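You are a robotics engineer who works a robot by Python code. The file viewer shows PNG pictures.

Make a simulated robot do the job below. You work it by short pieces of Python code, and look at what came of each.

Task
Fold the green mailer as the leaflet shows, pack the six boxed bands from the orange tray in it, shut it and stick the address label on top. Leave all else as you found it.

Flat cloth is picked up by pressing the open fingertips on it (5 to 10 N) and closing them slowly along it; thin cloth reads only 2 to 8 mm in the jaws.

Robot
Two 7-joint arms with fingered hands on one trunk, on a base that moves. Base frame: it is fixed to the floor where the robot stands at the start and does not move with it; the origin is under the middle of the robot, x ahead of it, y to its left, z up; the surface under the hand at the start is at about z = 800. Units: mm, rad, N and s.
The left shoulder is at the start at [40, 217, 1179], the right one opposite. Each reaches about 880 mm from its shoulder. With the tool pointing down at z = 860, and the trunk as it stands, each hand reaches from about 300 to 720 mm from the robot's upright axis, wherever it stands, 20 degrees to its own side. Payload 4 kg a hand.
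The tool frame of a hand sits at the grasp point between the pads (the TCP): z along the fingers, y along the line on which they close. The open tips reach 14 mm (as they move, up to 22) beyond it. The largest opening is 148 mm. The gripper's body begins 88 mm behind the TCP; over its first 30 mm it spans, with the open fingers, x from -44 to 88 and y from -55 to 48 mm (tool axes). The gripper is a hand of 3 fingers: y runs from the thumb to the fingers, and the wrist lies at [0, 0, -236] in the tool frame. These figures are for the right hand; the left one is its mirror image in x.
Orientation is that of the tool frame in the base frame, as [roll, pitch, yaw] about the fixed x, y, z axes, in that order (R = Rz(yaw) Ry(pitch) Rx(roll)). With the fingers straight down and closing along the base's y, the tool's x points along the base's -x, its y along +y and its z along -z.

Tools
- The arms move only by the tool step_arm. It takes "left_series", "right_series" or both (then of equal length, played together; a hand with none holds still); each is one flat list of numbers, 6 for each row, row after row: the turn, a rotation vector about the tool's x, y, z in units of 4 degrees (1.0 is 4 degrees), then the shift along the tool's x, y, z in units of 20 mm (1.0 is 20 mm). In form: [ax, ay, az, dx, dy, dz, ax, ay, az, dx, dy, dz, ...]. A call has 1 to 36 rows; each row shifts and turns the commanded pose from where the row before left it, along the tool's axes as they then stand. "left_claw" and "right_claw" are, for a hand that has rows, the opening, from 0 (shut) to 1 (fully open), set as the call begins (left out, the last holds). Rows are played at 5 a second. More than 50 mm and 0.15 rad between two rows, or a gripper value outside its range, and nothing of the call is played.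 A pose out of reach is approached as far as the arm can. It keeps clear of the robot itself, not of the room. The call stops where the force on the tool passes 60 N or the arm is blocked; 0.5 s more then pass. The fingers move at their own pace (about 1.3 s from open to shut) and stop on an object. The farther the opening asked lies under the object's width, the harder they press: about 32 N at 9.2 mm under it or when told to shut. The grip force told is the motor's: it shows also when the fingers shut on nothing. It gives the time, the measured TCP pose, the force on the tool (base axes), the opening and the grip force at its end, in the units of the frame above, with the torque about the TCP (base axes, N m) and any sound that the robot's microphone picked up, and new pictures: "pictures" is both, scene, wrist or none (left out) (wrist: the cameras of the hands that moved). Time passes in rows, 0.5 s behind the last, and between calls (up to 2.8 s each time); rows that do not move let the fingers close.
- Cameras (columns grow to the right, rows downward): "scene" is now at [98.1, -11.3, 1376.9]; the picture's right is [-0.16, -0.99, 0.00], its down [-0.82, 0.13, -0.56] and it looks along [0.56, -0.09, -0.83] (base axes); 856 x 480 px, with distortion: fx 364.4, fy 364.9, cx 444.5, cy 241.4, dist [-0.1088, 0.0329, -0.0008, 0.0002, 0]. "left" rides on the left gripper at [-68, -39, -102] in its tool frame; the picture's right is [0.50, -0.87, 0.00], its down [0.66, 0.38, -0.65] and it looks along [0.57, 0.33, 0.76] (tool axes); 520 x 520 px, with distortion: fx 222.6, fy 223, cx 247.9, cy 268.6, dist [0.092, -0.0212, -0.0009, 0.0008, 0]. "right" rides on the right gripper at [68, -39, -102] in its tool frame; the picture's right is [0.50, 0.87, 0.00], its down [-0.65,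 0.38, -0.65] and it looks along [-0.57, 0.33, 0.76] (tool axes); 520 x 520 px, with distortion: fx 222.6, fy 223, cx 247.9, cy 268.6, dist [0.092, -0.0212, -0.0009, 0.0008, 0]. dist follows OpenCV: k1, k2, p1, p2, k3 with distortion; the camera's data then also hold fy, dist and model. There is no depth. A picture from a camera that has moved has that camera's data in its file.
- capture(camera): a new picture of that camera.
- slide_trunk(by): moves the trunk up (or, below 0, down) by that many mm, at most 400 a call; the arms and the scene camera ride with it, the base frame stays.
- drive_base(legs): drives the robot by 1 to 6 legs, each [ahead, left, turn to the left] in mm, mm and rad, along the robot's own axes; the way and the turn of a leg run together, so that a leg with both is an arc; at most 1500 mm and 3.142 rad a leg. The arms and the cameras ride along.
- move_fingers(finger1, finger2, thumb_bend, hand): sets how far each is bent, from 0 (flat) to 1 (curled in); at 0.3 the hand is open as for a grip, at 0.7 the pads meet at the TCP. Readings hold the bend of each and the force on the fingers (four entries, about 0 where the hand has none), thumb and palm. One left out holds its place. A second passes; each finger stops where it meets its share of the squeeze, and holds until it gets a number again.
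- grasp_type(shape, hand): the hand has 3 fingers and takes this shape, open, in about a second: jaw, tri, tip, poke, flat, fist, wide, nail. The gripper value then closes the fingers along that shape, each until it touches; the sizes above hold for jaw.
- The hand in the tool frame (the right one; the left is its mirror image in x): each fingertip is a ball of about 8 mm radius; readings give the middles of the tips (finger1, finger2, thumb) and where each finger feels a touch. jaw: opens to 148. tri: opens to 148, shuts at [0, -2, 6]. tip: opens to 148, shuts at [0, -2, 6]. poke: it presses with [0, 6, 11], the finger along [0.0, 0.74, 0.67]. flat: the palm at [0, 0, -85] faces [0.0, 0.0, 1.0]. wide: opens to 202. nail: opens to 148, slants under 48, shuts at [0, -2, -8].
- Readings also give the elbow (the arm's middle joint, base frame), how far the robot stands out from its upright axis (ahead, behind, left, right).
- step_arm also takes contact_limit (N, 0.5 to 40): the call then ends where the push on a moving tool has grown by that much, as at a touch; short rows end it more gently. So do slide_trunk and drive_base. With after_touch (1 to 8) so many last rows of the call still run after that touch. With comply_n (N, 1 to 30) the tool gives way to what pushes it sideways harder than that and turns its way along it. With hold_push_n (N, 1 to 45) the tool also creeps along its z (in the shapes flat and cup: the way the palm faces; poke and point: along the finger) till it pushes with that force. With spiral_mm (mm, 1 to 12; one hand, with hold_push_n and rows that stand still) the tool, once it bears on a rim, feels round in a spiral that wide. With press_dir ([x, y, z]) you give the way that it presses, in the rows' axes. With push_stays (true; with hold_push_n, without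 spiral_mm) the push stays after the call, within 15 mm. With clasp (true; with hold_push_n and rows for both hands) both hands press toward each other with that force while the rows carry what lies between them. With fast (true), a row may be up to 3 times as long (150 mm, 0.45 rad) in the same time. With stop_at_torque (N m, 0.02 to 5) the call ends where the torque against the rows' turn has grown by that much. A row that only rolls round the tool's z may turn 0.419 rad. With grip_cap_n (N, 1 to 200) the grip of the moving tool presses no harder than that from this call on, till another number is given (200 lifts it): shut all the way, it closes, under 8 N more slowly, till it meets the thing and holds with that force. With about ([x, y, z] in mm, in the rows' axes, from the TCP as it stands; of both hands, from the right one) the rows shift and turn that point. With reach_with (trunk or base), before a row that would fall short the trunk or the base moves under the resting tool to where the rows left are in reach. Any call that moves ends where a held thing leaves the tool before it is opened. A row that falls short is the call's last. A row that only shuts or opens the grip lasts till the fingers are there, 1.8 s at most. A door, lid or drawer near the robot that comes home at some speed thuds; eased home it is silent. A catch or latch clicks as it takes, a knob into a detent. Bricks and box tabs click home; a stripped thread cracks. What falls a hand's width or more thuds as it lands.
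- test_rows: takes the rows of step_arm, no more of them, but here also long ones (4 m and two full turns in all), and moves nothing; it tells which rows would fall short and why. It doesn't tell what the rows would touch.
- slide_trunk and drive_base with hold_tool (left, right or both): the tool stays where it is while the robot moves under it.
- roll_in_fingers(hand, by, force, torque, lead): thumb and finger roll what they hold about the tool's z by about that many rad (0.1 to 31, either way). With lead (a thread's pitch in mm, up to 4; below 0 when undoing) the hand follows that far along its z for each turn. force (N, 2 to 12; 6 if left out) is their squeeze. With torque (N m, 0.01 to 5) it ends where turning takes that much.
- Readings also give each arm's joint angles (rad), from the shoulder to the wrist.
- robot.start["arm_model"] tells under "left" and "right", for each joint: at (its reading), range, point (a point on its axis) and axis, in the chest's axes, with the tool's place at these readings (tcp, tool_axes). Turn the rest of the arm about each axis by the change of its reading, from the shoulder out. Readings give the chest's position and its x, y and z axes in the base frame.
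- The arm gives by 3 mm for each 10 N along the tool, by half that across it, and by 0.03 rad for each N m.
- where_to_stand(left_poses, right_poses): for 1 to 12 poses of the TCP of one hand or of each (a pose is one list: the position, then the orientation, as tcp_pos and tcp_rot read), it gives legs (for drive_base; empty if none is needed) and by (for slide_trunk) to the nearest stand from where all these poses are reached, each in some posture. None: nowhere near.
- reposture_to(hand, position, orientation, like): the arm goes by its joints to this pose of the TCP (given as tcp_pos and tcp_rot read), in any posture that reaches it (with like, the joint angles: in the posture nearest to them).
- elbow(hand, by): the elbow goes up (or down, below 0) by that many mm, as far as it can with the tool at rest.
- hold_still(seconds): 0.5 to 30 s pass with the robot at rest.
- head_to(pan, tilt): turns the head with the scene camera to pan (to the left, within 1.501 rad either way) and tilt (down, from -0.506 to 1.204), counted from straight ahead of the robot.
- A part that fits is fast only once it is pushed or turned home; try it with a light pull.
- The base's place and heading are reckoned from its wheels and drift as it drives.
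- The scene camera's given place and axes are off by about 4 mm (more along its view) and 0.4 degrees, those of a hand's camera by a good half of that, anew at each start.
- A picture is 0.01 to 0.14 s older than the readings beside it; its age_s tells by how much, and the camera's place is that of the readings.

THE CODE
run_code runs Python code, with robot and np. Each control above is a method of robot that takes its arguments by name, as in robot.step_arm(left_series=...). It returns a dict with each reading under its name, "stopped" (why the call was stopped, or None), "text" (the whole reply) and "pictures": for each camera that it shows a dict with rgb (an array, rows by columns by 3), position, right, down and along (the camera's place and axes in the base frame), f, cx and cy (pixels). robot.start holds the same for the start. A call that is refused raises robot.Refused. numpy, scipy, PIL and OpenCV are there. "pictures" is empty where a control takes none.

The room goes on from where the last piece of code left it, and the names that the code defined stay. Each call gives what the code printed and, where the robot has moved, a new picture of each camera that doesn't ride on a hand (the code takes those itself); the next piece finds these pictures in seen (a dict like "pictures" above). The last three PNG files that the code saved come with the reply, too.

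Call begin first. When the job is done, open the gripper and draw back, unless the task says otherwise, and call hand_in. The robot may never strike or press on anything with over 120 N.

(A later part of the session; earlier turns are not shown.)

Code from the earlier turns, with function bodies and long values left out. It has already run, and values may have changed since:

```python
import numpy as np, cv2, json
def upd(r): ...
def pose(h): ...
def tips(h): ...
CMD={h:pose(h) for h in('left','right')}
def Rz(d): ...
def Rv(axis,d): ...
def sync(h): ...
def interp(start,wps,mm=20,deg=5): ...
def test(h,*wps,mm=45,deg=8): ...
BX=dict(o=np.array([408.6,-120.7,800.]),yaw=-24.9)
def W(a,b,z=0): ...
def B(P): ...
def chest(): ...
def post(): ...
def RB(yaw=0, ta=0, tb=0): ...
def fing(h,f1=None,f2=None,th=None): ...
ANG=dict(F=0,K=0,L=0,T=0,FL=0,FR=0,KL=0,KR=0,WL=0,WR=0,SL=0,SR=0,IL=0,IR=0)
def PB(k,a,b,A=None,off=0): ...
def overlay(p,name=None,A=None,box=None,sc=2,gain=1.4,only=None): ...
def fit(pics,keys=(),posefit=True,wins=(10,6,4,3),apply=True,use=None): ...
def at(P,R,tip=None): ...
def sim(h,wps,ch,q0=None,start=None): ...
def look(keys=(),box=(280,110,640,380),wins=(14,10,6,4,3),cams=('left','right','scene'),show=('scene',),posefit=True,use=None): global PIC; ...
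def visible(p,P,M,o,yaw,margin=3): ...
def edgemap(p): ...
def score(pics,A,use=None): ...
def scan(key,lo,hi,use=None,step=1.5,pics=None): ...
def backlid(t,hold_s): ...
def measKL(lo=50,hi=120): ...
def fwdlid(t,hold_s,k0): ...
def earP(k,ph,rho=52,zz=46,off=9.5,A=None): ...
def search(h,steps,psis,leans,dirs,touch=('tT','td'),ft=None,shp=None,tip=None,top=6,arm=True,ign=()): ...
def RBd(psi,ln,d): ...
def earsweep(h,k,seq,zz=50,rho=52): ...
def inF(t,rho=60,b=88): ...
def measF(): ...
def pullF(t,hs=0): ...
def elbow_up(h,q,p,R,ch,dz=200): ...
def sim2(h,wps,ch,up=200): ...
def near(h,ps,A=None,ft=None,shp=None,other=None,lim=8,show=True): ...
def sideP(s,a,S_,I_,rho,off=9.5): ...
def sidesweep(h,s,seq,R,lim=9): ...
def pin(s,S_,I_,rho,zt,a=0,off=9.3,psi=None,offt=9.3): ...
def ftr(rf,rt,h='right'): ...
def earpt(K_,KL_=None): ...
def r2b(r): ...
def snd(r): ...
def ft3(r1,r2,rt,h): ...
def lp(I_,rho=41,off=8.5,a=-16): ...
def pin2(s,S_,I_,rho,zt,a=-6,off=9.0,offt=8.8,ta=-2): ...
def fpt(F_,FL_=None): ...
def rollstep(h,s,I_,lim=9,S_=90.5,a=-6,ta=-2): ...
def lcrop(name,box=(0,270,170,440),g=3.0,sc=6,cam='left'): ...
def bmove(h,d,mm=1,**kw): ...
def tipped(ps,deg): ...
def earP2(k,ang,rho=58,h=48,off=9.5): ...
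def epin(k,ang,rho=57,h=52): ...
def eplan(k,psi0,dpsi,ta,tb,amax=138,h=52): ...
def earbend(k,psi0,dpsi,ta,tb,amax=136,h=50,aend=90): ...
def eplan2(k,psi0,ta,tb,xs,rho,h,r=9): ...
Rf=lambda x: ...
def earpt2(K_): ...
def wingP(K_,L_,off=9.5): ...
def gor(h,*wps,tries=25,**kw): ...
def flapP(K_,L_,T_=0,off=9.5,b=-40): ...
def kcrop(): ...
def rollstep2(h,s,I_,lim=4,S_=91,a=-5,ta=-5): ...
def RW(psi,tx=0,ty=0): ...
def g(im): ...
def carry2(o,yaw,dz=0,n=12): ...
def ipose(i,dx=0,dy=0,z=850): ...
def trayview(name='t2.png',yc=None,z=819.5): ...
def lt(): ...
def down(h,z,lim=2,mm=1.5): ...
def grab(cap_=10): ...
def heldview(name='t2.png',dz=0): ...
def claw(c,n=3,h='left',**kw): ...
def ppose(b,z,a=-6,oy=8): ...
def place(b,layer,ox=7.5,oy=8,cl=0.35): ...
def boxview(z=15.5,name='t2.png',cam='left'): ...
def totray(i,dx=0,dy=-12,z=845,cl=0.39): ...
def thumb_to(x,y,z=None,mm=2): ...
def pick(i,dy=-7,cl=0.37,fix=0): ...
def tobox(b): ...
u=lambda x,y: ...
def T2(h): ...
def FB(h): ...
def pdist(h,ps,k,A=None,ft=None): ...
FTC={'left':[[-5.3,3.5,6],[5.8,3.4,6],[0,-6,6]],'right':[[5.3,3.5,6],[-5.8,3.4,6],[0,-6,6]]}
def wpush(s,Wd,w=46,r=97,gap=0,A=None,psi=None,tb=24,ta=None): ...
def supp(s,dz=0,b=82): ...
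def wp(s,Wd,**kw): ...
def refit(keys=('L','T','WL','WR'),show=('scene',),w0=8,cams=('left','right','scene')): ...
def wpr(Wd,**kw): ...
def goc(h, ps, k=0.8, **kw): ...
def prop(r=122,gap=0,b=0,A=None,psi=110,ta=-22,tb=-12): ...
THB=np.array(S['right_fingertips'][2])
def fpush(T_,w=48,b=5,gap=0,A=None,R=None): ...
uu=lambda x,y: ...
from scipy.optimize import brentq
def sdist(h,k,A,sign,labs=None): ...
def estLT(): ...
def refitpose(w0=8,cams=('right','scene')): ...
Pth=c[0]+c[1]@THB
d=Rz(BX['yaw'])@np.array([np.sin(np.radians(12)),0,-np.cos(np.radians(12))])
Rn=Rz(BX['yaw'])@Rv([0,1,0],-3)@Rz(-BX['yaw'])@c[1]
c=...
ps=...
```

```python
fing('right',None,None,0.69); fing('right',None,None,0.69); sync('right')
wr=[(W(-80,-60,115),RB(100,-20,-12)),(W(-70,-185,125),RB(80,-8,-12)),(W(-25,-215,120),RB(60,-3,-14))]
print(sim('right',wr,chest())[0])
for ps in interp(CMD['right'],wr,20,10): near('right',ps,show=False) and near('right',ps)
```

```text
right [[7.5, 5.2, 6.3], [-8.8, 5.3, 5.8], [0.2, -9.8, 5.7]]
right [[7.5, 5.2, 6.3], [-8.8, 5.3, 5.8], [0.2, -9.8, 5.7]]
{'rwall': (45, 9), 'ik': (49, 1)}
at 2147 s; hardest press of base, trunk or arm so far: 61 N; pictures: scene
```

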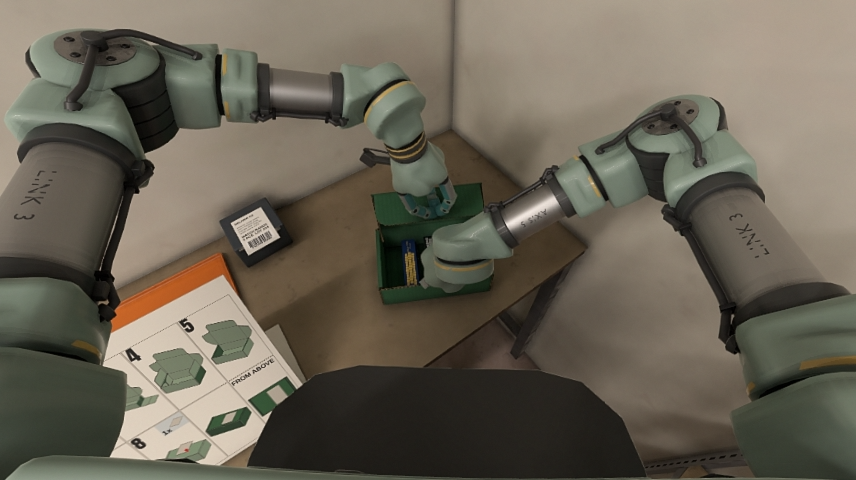

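```python
gor('right',wr[0],wr[1],(W(-25,-200,175),RB(60,-3,-16)),mm=15,quiet=True); claw(0.9,4,'right',grip_cap_n=25); post()
ANG.update(L=12,T=88); refit(('L','T'),show=('right',))
for T_ in (98,107,114):
    ps=fpush(T_,b=-8,w=45,A={'L':12},R=RB(90,-8,14)); goc('left',ps,mm=2,deg=2); print(FB('left'),B(tips('left'))[0].round(1))
upd(robot.hold_still(seconds=3)); ANG['T']=112
refit(('L','T'),show=('scene',)); overlay(PIC['right'],'r2.png',sc=1.8)
```

```text
left [385.2, -200.8, 1016.8] elb [449.2, 120.7, 1335.2] [1.674, 0.372, -1.929, 1.641, -1.838, 1.161, 1.101]
right [275.8, -360.1, 973.8] elb [-21.1, -433.9, 1323.5] [1.662, 0.606, -2.079, 1.524, -1.524, 1.065, 0.805]
[628.0, 276.0, 394.0, 484.0] [-480.0, 26.0] [-52.9, 102.9, -0.654]
fit [ 391.7 -195.9  -27.5] {} n 599 med 0.53
fit [ 394.6 -195.9  -27.5] {'L': 11.2, 'T': 85.0} n 601 med 0.5
[-1.  -1.4  2. ] [ -6.2  -3.9 205.7]
[-0.2 -1.7  3.3] [ -4.3  -3.1 199.9]
[-3.  -0.   6.1] [ -6.8  -3.1 193.3]
fit [ 390.7 -195.2  -27.2] {} n 697 med 0.5
fit [ 390.7 -195.2  -27.2] {'L': 10.2, 'T': 109.8} n 502 med 0.5
at 2160 s; hardest press of base, trunk or arm so far: 61 N; pictures: scene, right_o.png, scene_o.png, r2.png
```

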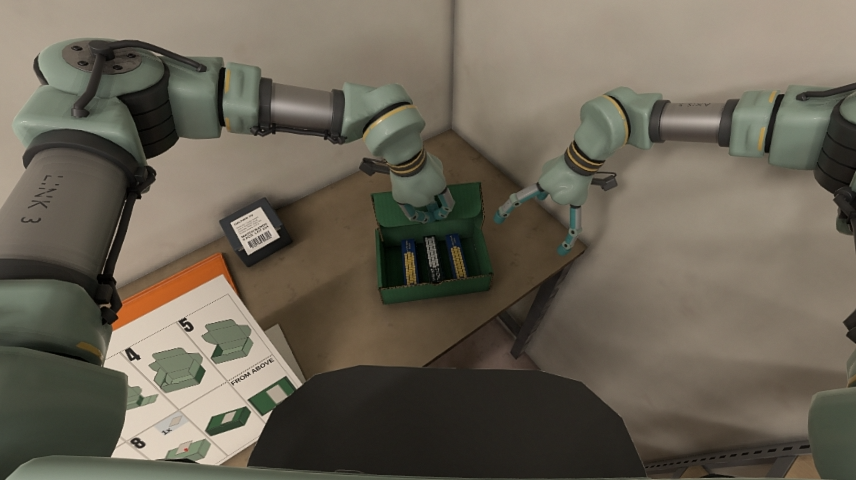

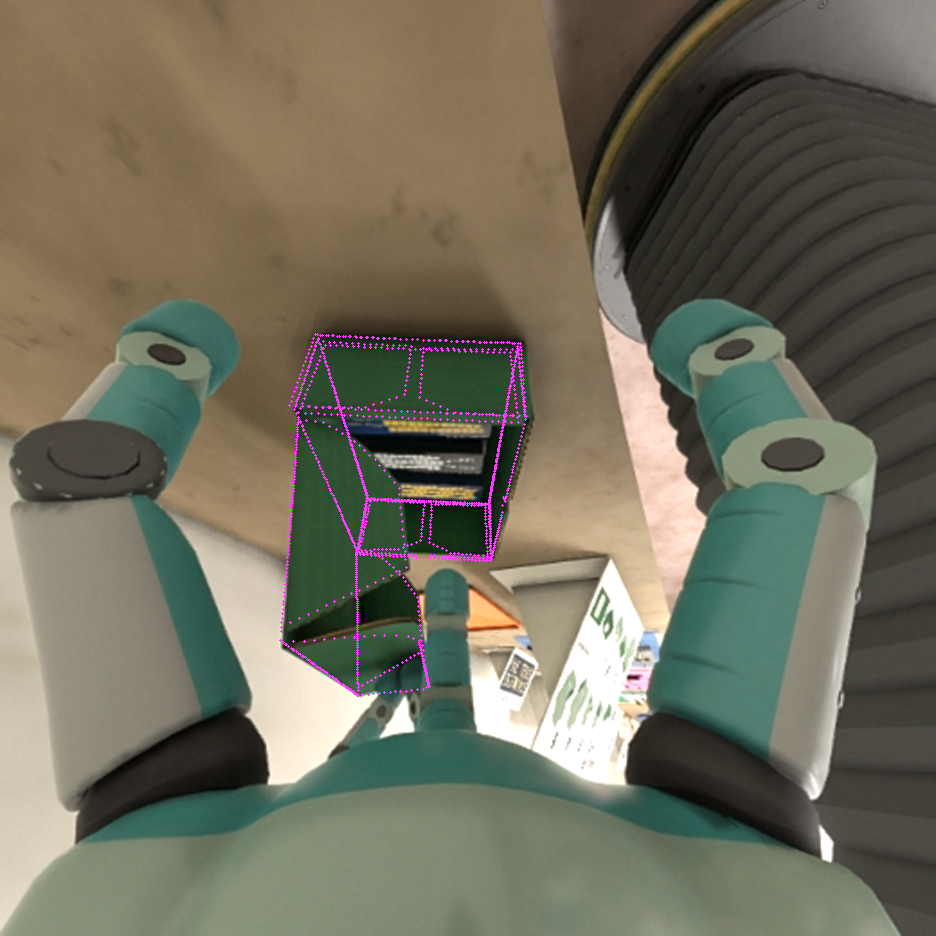

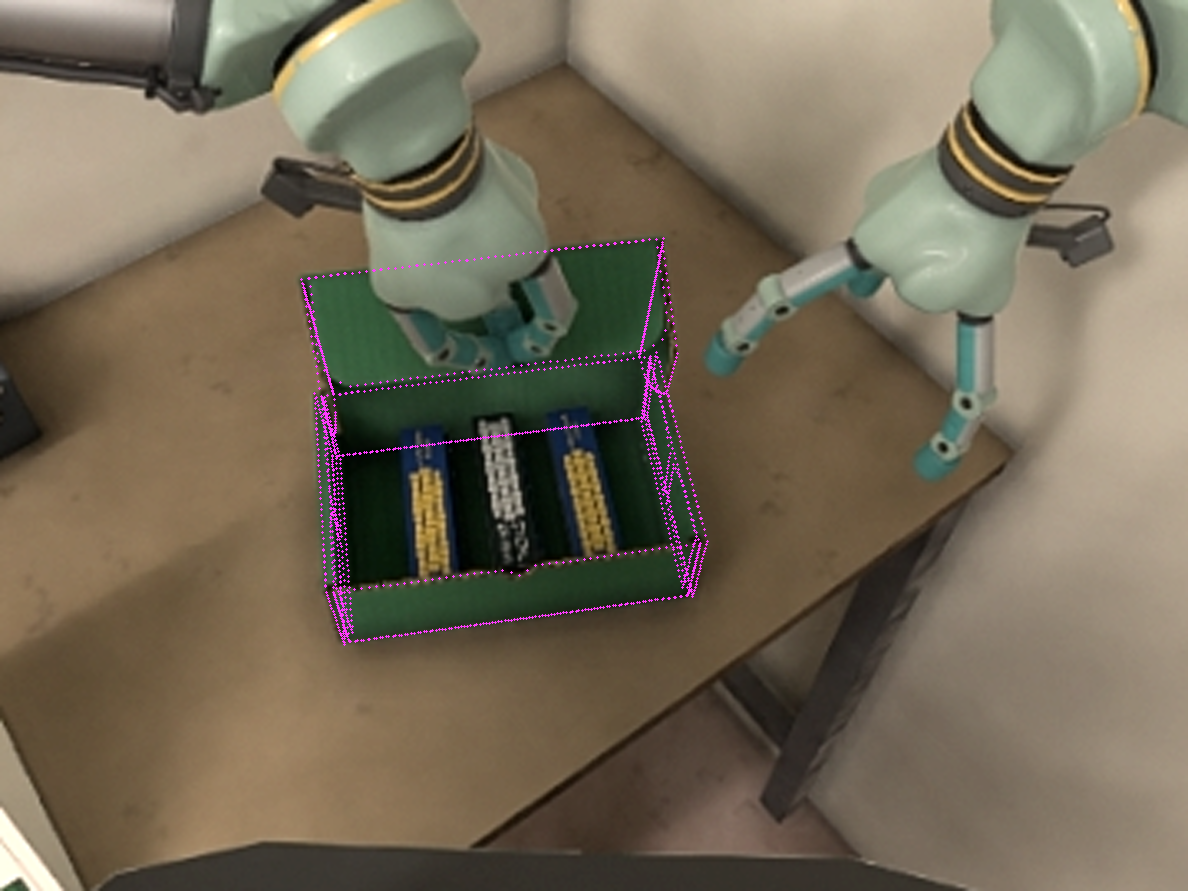

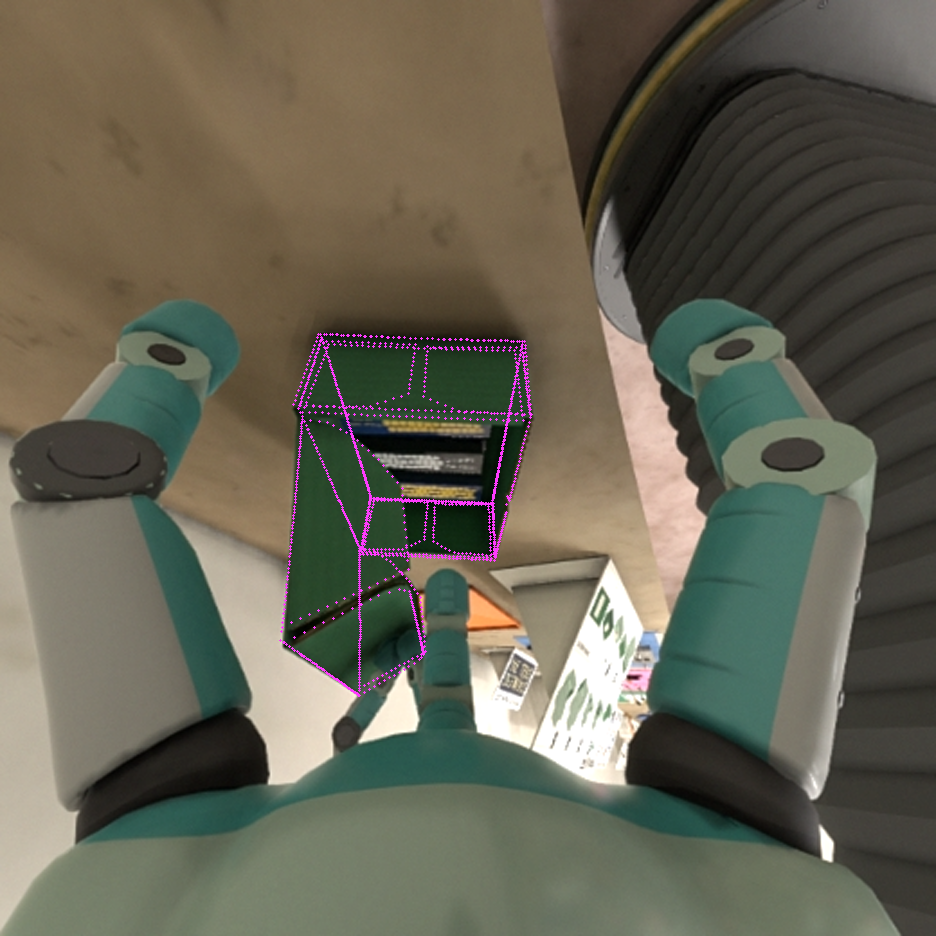

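```python
gor('left',fpush(100,b=-8,w=45,A={'L':10},R=RB(90,-8,14)),fpush(80,b=-8,w=45,A={'L':5},R=RB(90,-8,14)),fpush(70,b=-8,w=45,gap=25,A={'L':3},R=RB(90,-8,14)),mm=4,quiet=True)
gor('left',(W(0,100,270),RB(110,-5,16)),(W(-25,200,175),RB(120,-3,16)),mm=15,quiet=True); claw(0.9,5,'left'); post()
ANG.update(L=2,T=82); refit(('L','T','WL','WR'),show=('scene','left','right'),w0=10)
```

```text
left [459.5, -5.7, 975.3] elb [467.1, 320.5, 1306.0] [1.597, 0.929, -1.967, 1.918, -1.922, 1.091, 1.389]
right [275.8, -358.9, 974.6] elb [-19.9, -434.6, 1322.3] [1.658, 0.606, -2.08, 1.524, -1.525, 1.061, 0.805]
[628.0, 276.0, 569.0, 483.0] [-480.0, 26.0] [-52.9, 102.9, -0.654]
fit [ 391.3 -195.6  -27.6] {} n 800 med 0.48
fit [ 391.3 -195.6  -27.6] {'L': 0.1, 'T': 87.9, 'WL': 98.3, 'WR': 94.9} n 761 med 0.51
at 2172 s; hardest press of base, trunk or arm so far: 61 N; pictures: scene, scene_o.png, left_o.png, right_o.png
```

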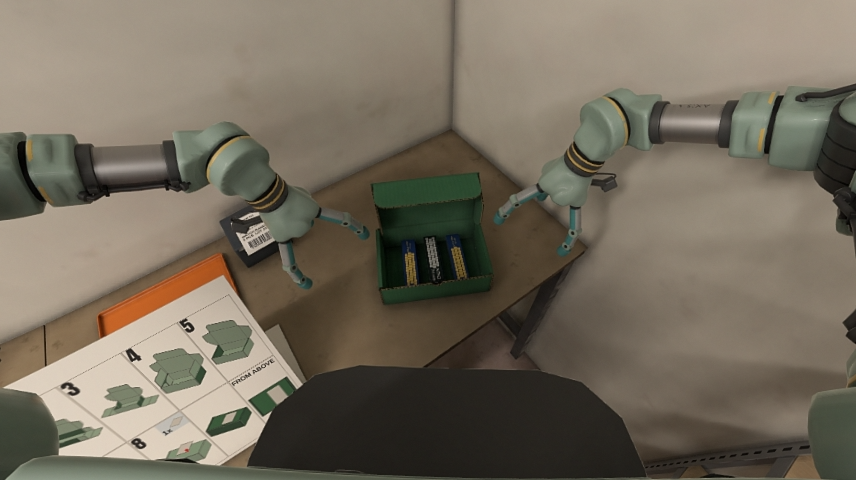

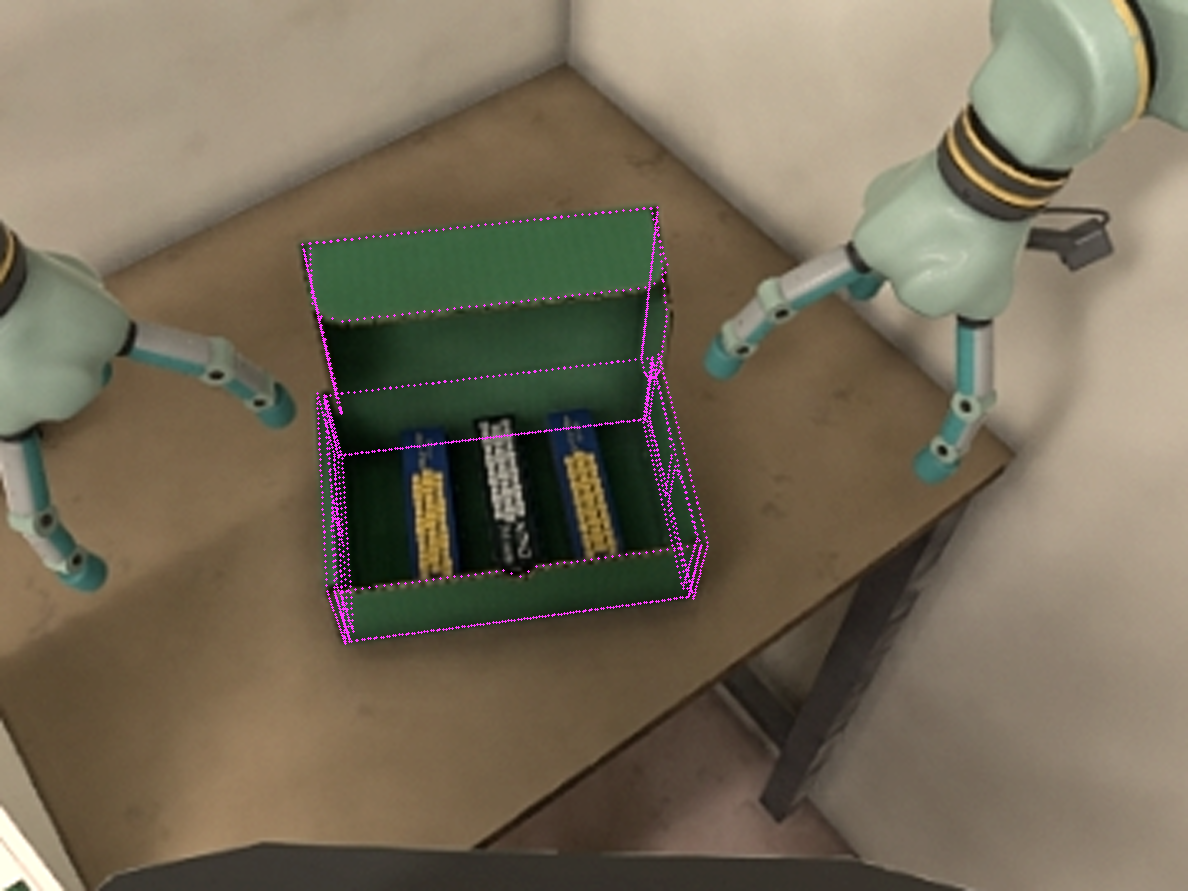

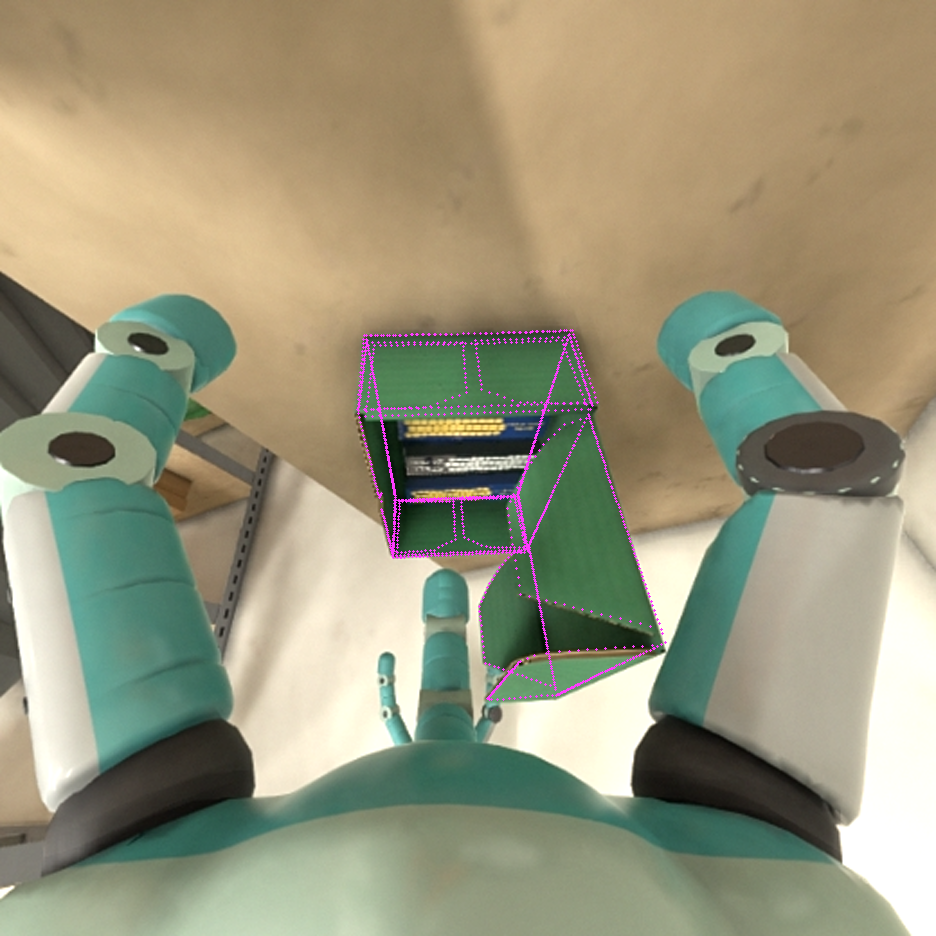

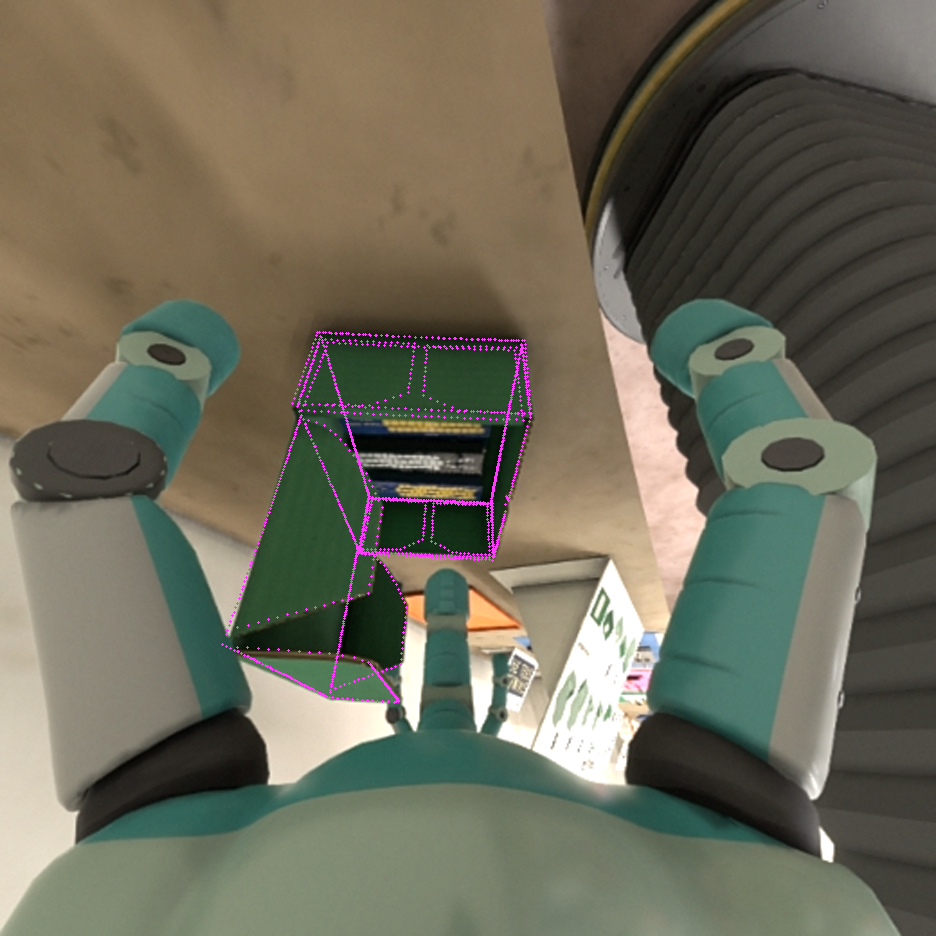

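```python
ANG.update(WL=95,WR=92)
def lpush(th,r,b=0,gap=0,R=None,h='left'):
    A={'L':th}; R=RB(90,np.interp(th,[0,30,60],[0,3,3]),14) if R is None else R; off=30
    for i in range(6):
        ps=at(W(*PB('L',144.5+r,b,A,-off)),R,[0,0,6]); d,l=pdist(h,ps,'L',A,FTC[h]); off-=d
    return at(W(*PB('L',144.5+r,b,A,-off-gap)),R,[0,0,6])
PL=[(0,130),(10,126),(20,120),(30,112),(40,98),(50,82),(57,68)]
for th,r_ in PL: ps=lpush(th,r_); print(th,B(ps[0]).round(),end=' '); near('left',ps,A={'L':th},lim=6,ft=FTC['left'])
l0=lpush(0,130,gap=8); wl=[(W(30,170,260),RB(110,0,16)),(W(90,40,262),RB(90,0,14)),(l0[0]+[0,0,40],l0[1]),l0]
print(sim('left',wl+[lpush(*x) for x in PL],chest())[0]); test('left',*wl,*[lpush(*x) for x in PL])
```

```text
0 [ 92.   1. 208.] {'1m-L': 0, '1m-T': 0, '1d-L': 2, '2m-L': 3, '2d-L': 3, '1d-T': 3, '2m-T': 3, '2d-T': 3}
10 [ 68.   1. 205.] {'1m-L': 0, '1m-T': 0, '1d-L': 2, '2d-L': 3, '2m-L': 3, '1d-T': 3, '2m-T': 3, '2d-T': 3, '1T-L': 4, '2T-L': 4}
20 [ 45.   1. 195.] {'1T-L': 0, '1d-L': 0, '1m-L': 0, '1m-T': 0, '2T-L': 1, '2d-L': 2, '2m-L': 3, '2m-T': 3, '2d-T': 4, '1d-T': 5}
30 [ 29.   1. 181.] {'1T-L': 0, '2T-L': 1, '1d-L': 1, '2d-L': 3, '1m-L': 3, '1m-T': 5}
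40 [ 20.   1. 161.] {'1T-L': 0, '2T-L': 2, '1d-L': 2, '2d-L': 4, '1m-L': 6}
50 [ 19.   1. 140.] {'1T-L': 0, '2T-L': 2, '1d-L': 2, '2d-L': 5}
57 [ 23.   1. 125.] {'1T-L': 0, '2T-L': 2, '1d-L': 3, 'tT-L': 6, '2d-L': 6}
{'ik': (47, 18)}
TEST 16 every row is in reach
left fingertips at the last pose, as now bent (base frame): [[407.0, -135.0, 907.0], [350.0, -245.0, 938.0], [477.0, -242.0, 917.0]]
at 2172 s; hardest press of base, trunk or arm so far: 61 N; pictures: scene
```

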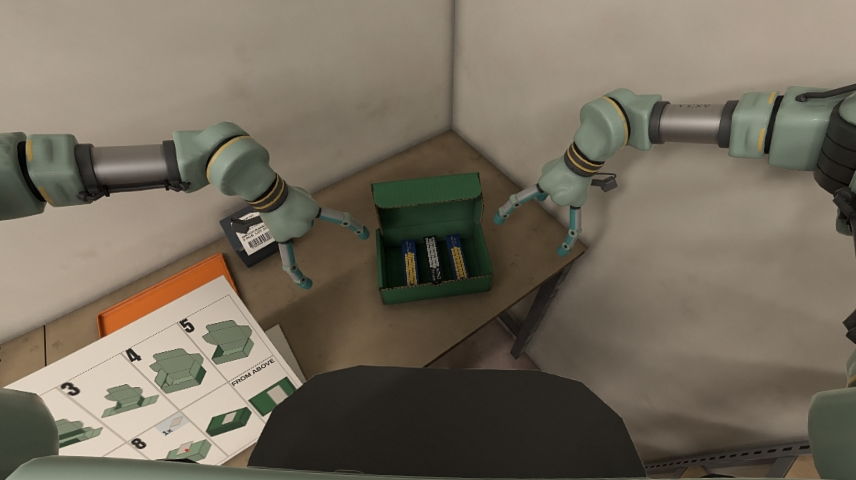

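```python
claw(0,6,'left',grip_cap_n=25)
l0=lpush(0,130,b=-9,gap=8); gor('left',*wl[:2],(l0[0]+[0,0,40],l0[1]),mm=15,quiet=True); gor('left',l0,mm=6,quiet=True,contact_limit=2)
def estL():
    ANG['L']=brentq(lambda x:sdist('left','L',{'L':x},-1,['1T','2T','tT','1d'])+0.3,ANG['L']-20,ANG['L']+20); print('L',round(ANG['L'],1))
for th,r_ in PL[1:4]:
    goc('left',lpush(th,r_,b=-9),mm=3,deg=2); ANG['L']=th; print(th,FB('left')); refitpose(w0=10)
estL(); refit(('L','T'),show=('scene','right'))
```

```text
10 [-0.6 -1.  -0.1]
fit [ 391.2 -195.4  -27.6] {} n 494 med 0.47
20 [1.4 0.7 0. ]
fit [ 391.1 -195.4  -27.5] {} n 486 med 0.49
30 [1.8 0.5 1.1]
fit [ 391.1 -195.5  -27.5] {} n 459 med 0.49
L 29.7
fit [ 390.8 -195.3  -27.7] {} n 515 med 0.45
fit [ 390.8 -195.3  -27.7] {'L': 30.8, 'T': 82.8} n 543 med 0.5
at 2192 s; hardest press of base, trunk or arm so far: 61 N; pictures: scene, scene_o.png, right_o.png
```

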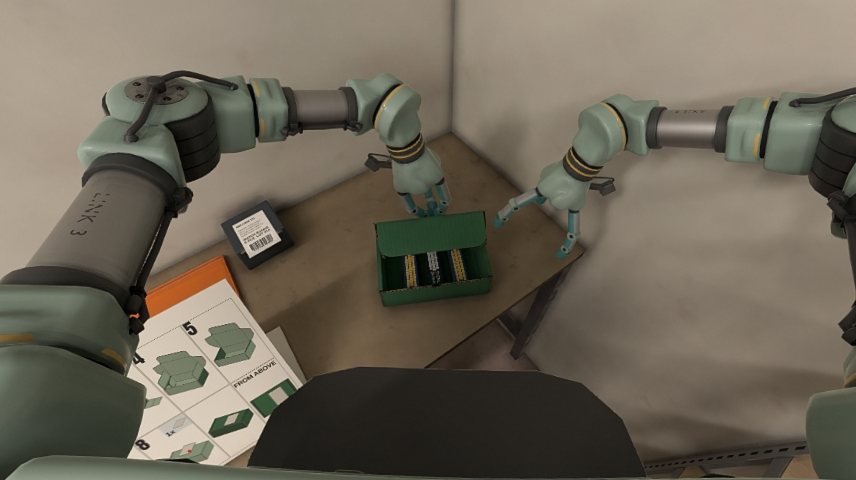

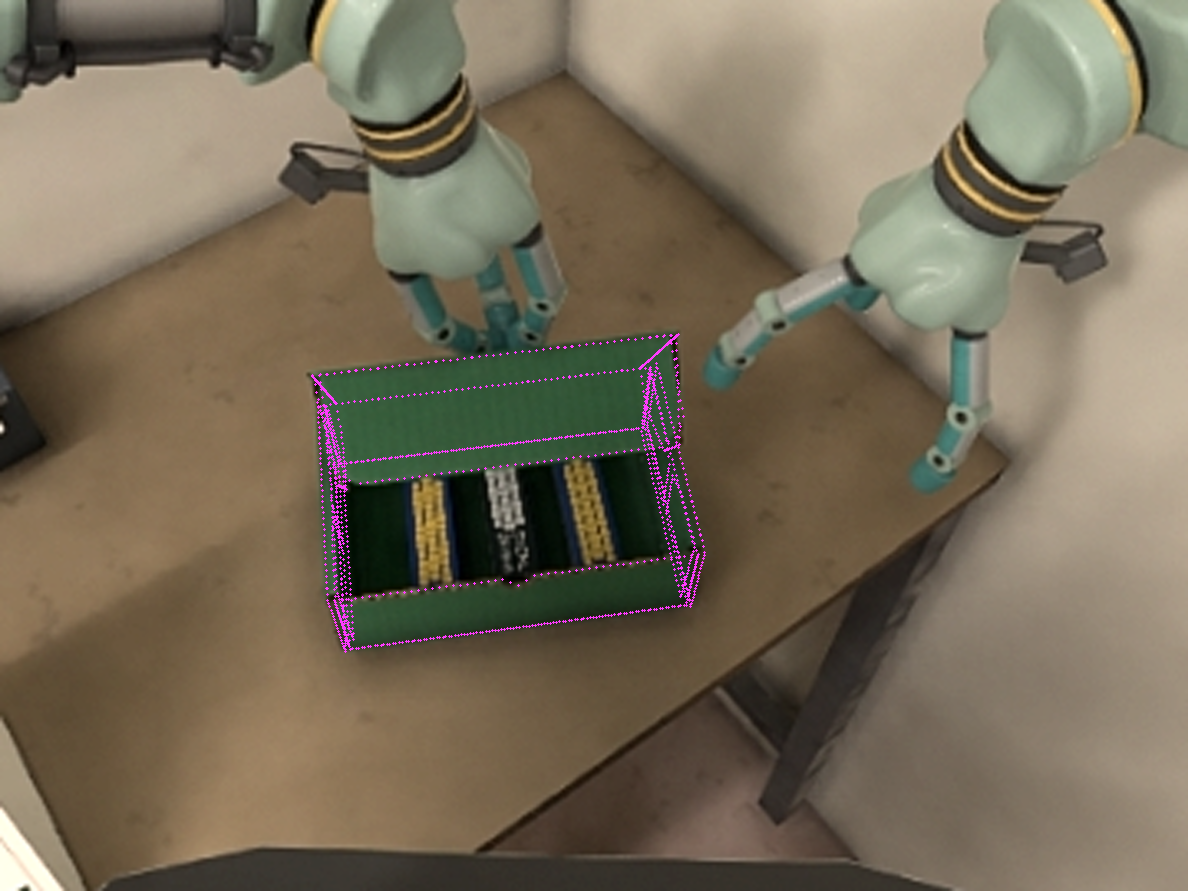

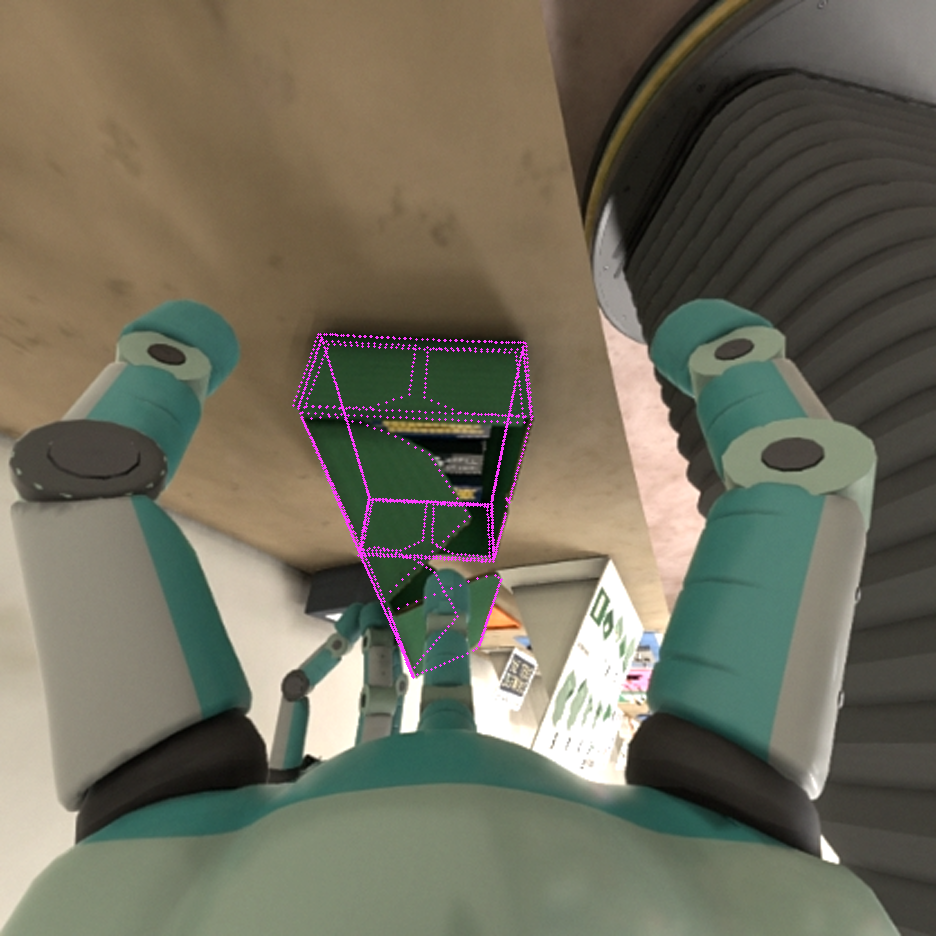

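```python
for th,r_ in [(38,101),(44,92),(50,82),(56,71)]:
    goc('left',lpush(th,r_,b=-9),mm=3,deg=2); ANG['L']=th; print(th,FB('left')); refitpose(w0=8)
estL(); refit(('L','T'),show=('scene','right'))
```

```text
38 [2.2 0.  2.6]
fit [ 391.1 -195.5  -27.6] {} n 451 med 0.49
44 [ 1.4 -0.1  1.7]
fit [ 391.2 -195.5  -27.6] {} n 435 med 0.5
50 [ 2.  -0.5  2.6]
fit [ 391.2 -195.5  -27.6] {} n 423 med 0.48
56 [-0.3 -0.1  2.7]
fit [ 391.8 -195.7  -28. ] {} n 417 med 0.51
L 56.0
fit [ 391.  -195.4  -27.5] {} n 544 med 0.5
fit [ 391.  -195.4  -27.5] {'L': 56.6, 'T': 83.2} n 518 med 0.49
at 2198 s; hardest press of base, trunk or arm so far: 61 N; pictures: scene, scene_o.png, right_o.png
```

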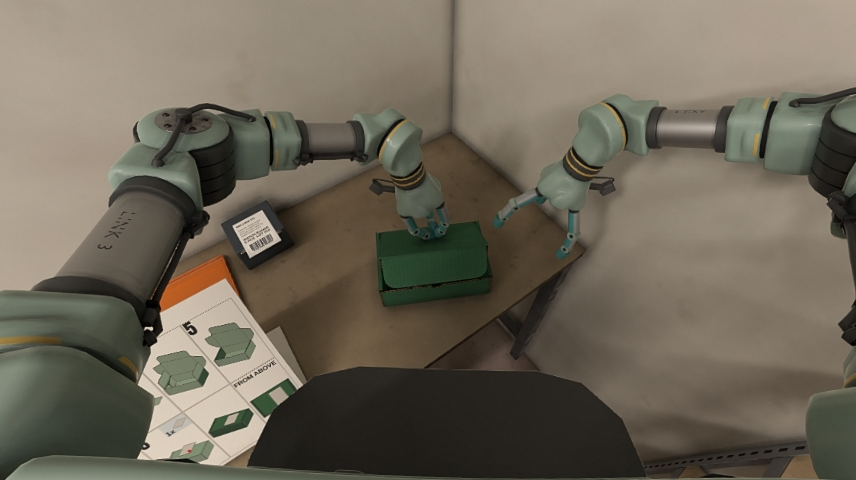

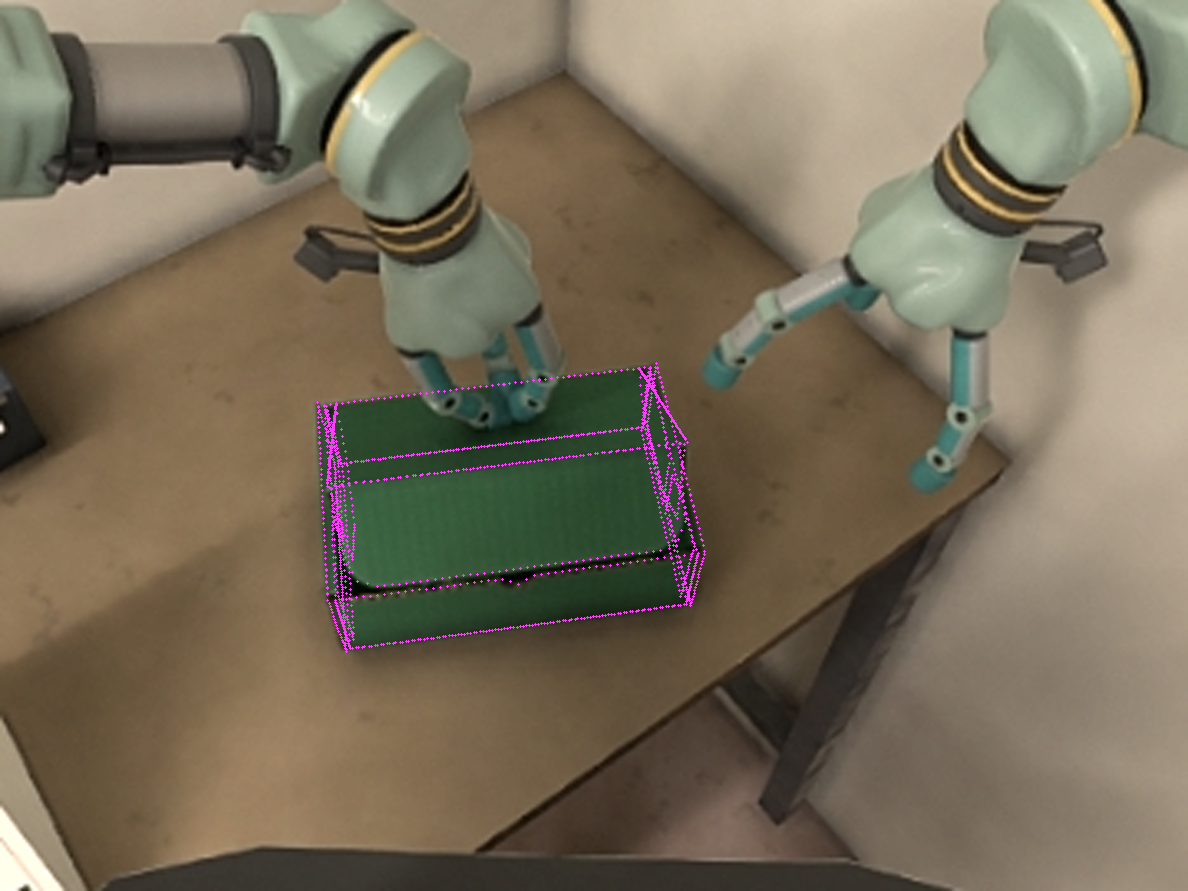

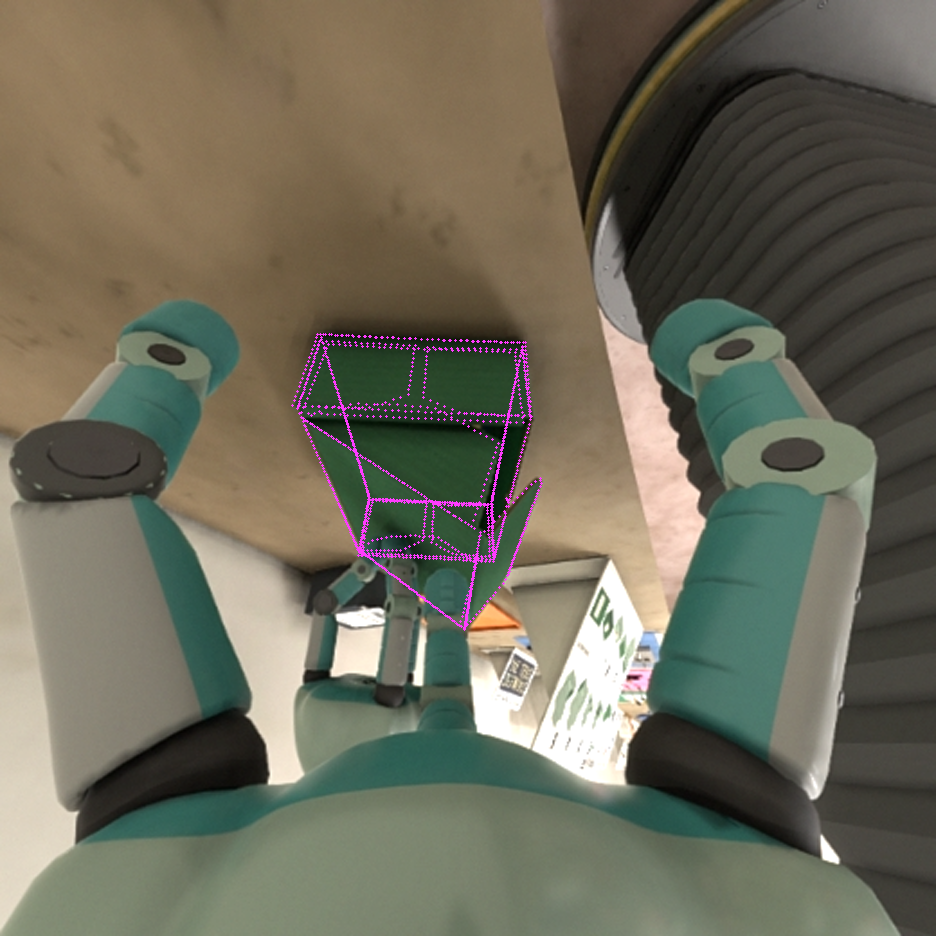

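```python
def tpush(th,T_,w=48,gap=0,b=0,R=None):
    A={'L':th,'T':T_}; R=RB(35,-15,-14) if R is None else R; off=30
    for i in range(8):
        ps=at(W(*PB('T',287+w,b,A,-off)),R,[0,0,6]); d,l=pdist('right',ps,'T',A,FTC['right']); off-=d
    return at(W(*PB('T',287+w,b,A,-off-gap)),R,[0,0,6])
print('front wall top',PB('F',-146,0).round(1))
for th,T_,w in((56.5,83,48),(56.5,95,48),(56.5,105,48),(60,106,45),(63,106,40),(66,105,34),(70,104,26)):
    ps=tpush(th,T_,w); print(th,T_,'tip',PB('T',351,0,{'L':th,'T':T_}).round(1),'tcp',B(ps[0]).round(),end=' '); near('right',ps,A={'L':th,'T':T_},lim=8,ft=FTC['right'])
t0=tpush(56.5,83,gap=10); wr=[(W(-90,-160,165),RB(45,-10,-16)),(W(-125,-50,140),RB(35,-15,-14)),t0]
print(sim('right',wr+[tpush(63,106,40)],chest())[0]); test('right',*wr,tpush(63,106,40))
for ps in interp(CMD['right'],wr,20,10): near('right',ps,show=False,ft=FTC['right']) and near('right',ps,ft=FTC['right'])
```

```text
front wall top [-76.4   0.   72.5]
56.5 83 tip [-86.9   0.  102. ] tcp [-87.  -1. 128.] {'tT-T': 0, '2T-T': 2, 'td-T': 2, '1T-T': 6, '2d-T': 6}
56.5 95 tip [-75.9   0.   94.4] tcp [-81.  -1. 120.] {'tT-T': 0, '2T-T': 2, 'td-T': 2, '2d-T': 5, 'tm-T': 5, '1T-T': 8}
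56.5 105 tip [-65.6   0.   90. ] tcp [-74.  -1. 115.] {'tT-T': 0, 'td-T': 1, '2T-T': 2, '2d-T': 3, 'tm-T': 3, 'tp-T': 5, 'tp-L': 6, '2m-T': 8}
60 106 tip [-65.4   0.   81.2] tcp [-75.  -1. 108.] {'tT-T': 0, 'tm-T': 1, 'td-T': 1, 'tp-L': 2, '2T-T': 2, 'tp-T': 2, '2d-T': 3, 'tm-L': 4, '2m-T': 6}
63 106 tip [-65.7   0.   73.9] tcp [-75.  -1. 106.] {'tp-L': 0, 'tT-T': 0, 'td-T': 0, 'tp-T': 0, 'tm-L': 1, 'tm-T': 1, '2T-T': 2, '2d-T': 3, '2m-T': 5}
66 105 tip [-66.7   0.   66.7] tcp [-77.  -1. 104.] {'tm-L': 0, 'tT-T': 0, 'tm-T': 0, 'td-T': 1, 'tp-L': 2, '2T-T': 2, 'tp-T': 2, '2d-T': 3, '2m-T': 5, '2m-L': 6}
70 104 tip [-67.1   0.   57.1] tcp [-79.  -1. 102.] {'tm-L': 0, 'tm-T': 0, 'tT-T': 1, 'td-T': 1, '2d-T': 3, '2T-T': 3, '2m-L': 5, '2m-T': 5, '2d-L': 7, 'tp-L': 8, 'tp-T': 8}
{'rwall': (36, 2), 'ik': (47, 9)}
TEST 8 every row is in reach
right fingertips at the last pose, as now bent (base frame): [[260.0, -131.0, 880.0], [379.0, -116.0, 924.0], [335.0, -234.0, 896.0]]
at 2198 s; hardest press of base, trunk or arm so far: 61 N; pictures: scene
```

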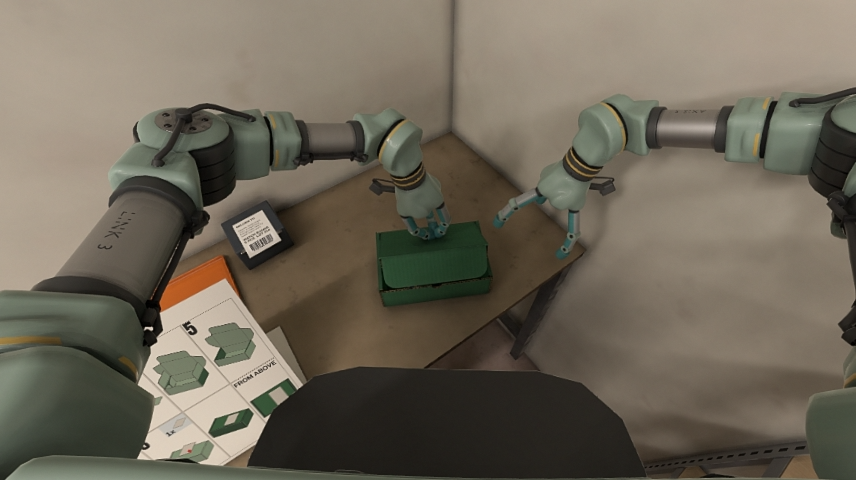

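```python
RT=RB(30,-21,-12)
claw(0,6,'right',grip_cap_n=25)
t0=tpush(56.5,83,gap=10,R=RT,b=4); wr=[(W(-90,-160,165),RB(45,-10,-16)),(W(-122,-50,140),RT),t0]
print(sim('right',wr+[tpush(63,104,40,R=RT)],chest())[0])
gor('right',*wr,mm=12,quiet=True); post()
for T_ in (85,94,102):
    goc('right',tpush(56.5,T_,48,R=RT,b=4),mm=2,deg=2); print(T_,FB('right'),FB('left'),B(tips('right'))[2].round(1))
ANG['T']=101; refit(('L','T'),show=('scene','right'))
```

```text
{'rwall': (36, 2), 'ik': (46, 9)}
left [406.9, -211.6, 928.5] elb [438.6, 100.8, 1257.3] [1.457, 0.304, -1.888, 1.307, -1.745, 1.162, 0.805]
right [306.4, -147.7, 933.9] elb [77.1, -375.1, 1259.1] [1.464, 0.29, -2.004, 2.025, -2.669, 1.248, 2.529]
[620.0, 276.0, 376.0, 362.0] [-482.0, 24.0] [-52.9, 102.9, -0.654]
85 [-0.2  0.8 -0.7] [ 0.7 -0.5  1.6] [-81.8  -1.1 120.7]
94 [-1.9 -1.   0.1] [0.4 0.1 2. ] [-76.7   2.3 115.5]
102 [-2.1  1.4  1.8] [0.1 1.2 0.4] [-69.7  -1.2 112.5]
fit [ 392.1 -194.6  -27.6] {} n 411 med 0.5
fit [ 392.1 -194.6  -27.6] {'L': 55.4, 'T': 99.7} n 300 med 1.0
at 2213 s; hardest press of base, trunk or arm so far: 61 N; pictures: scene, scene_o.png, right_o.png
```

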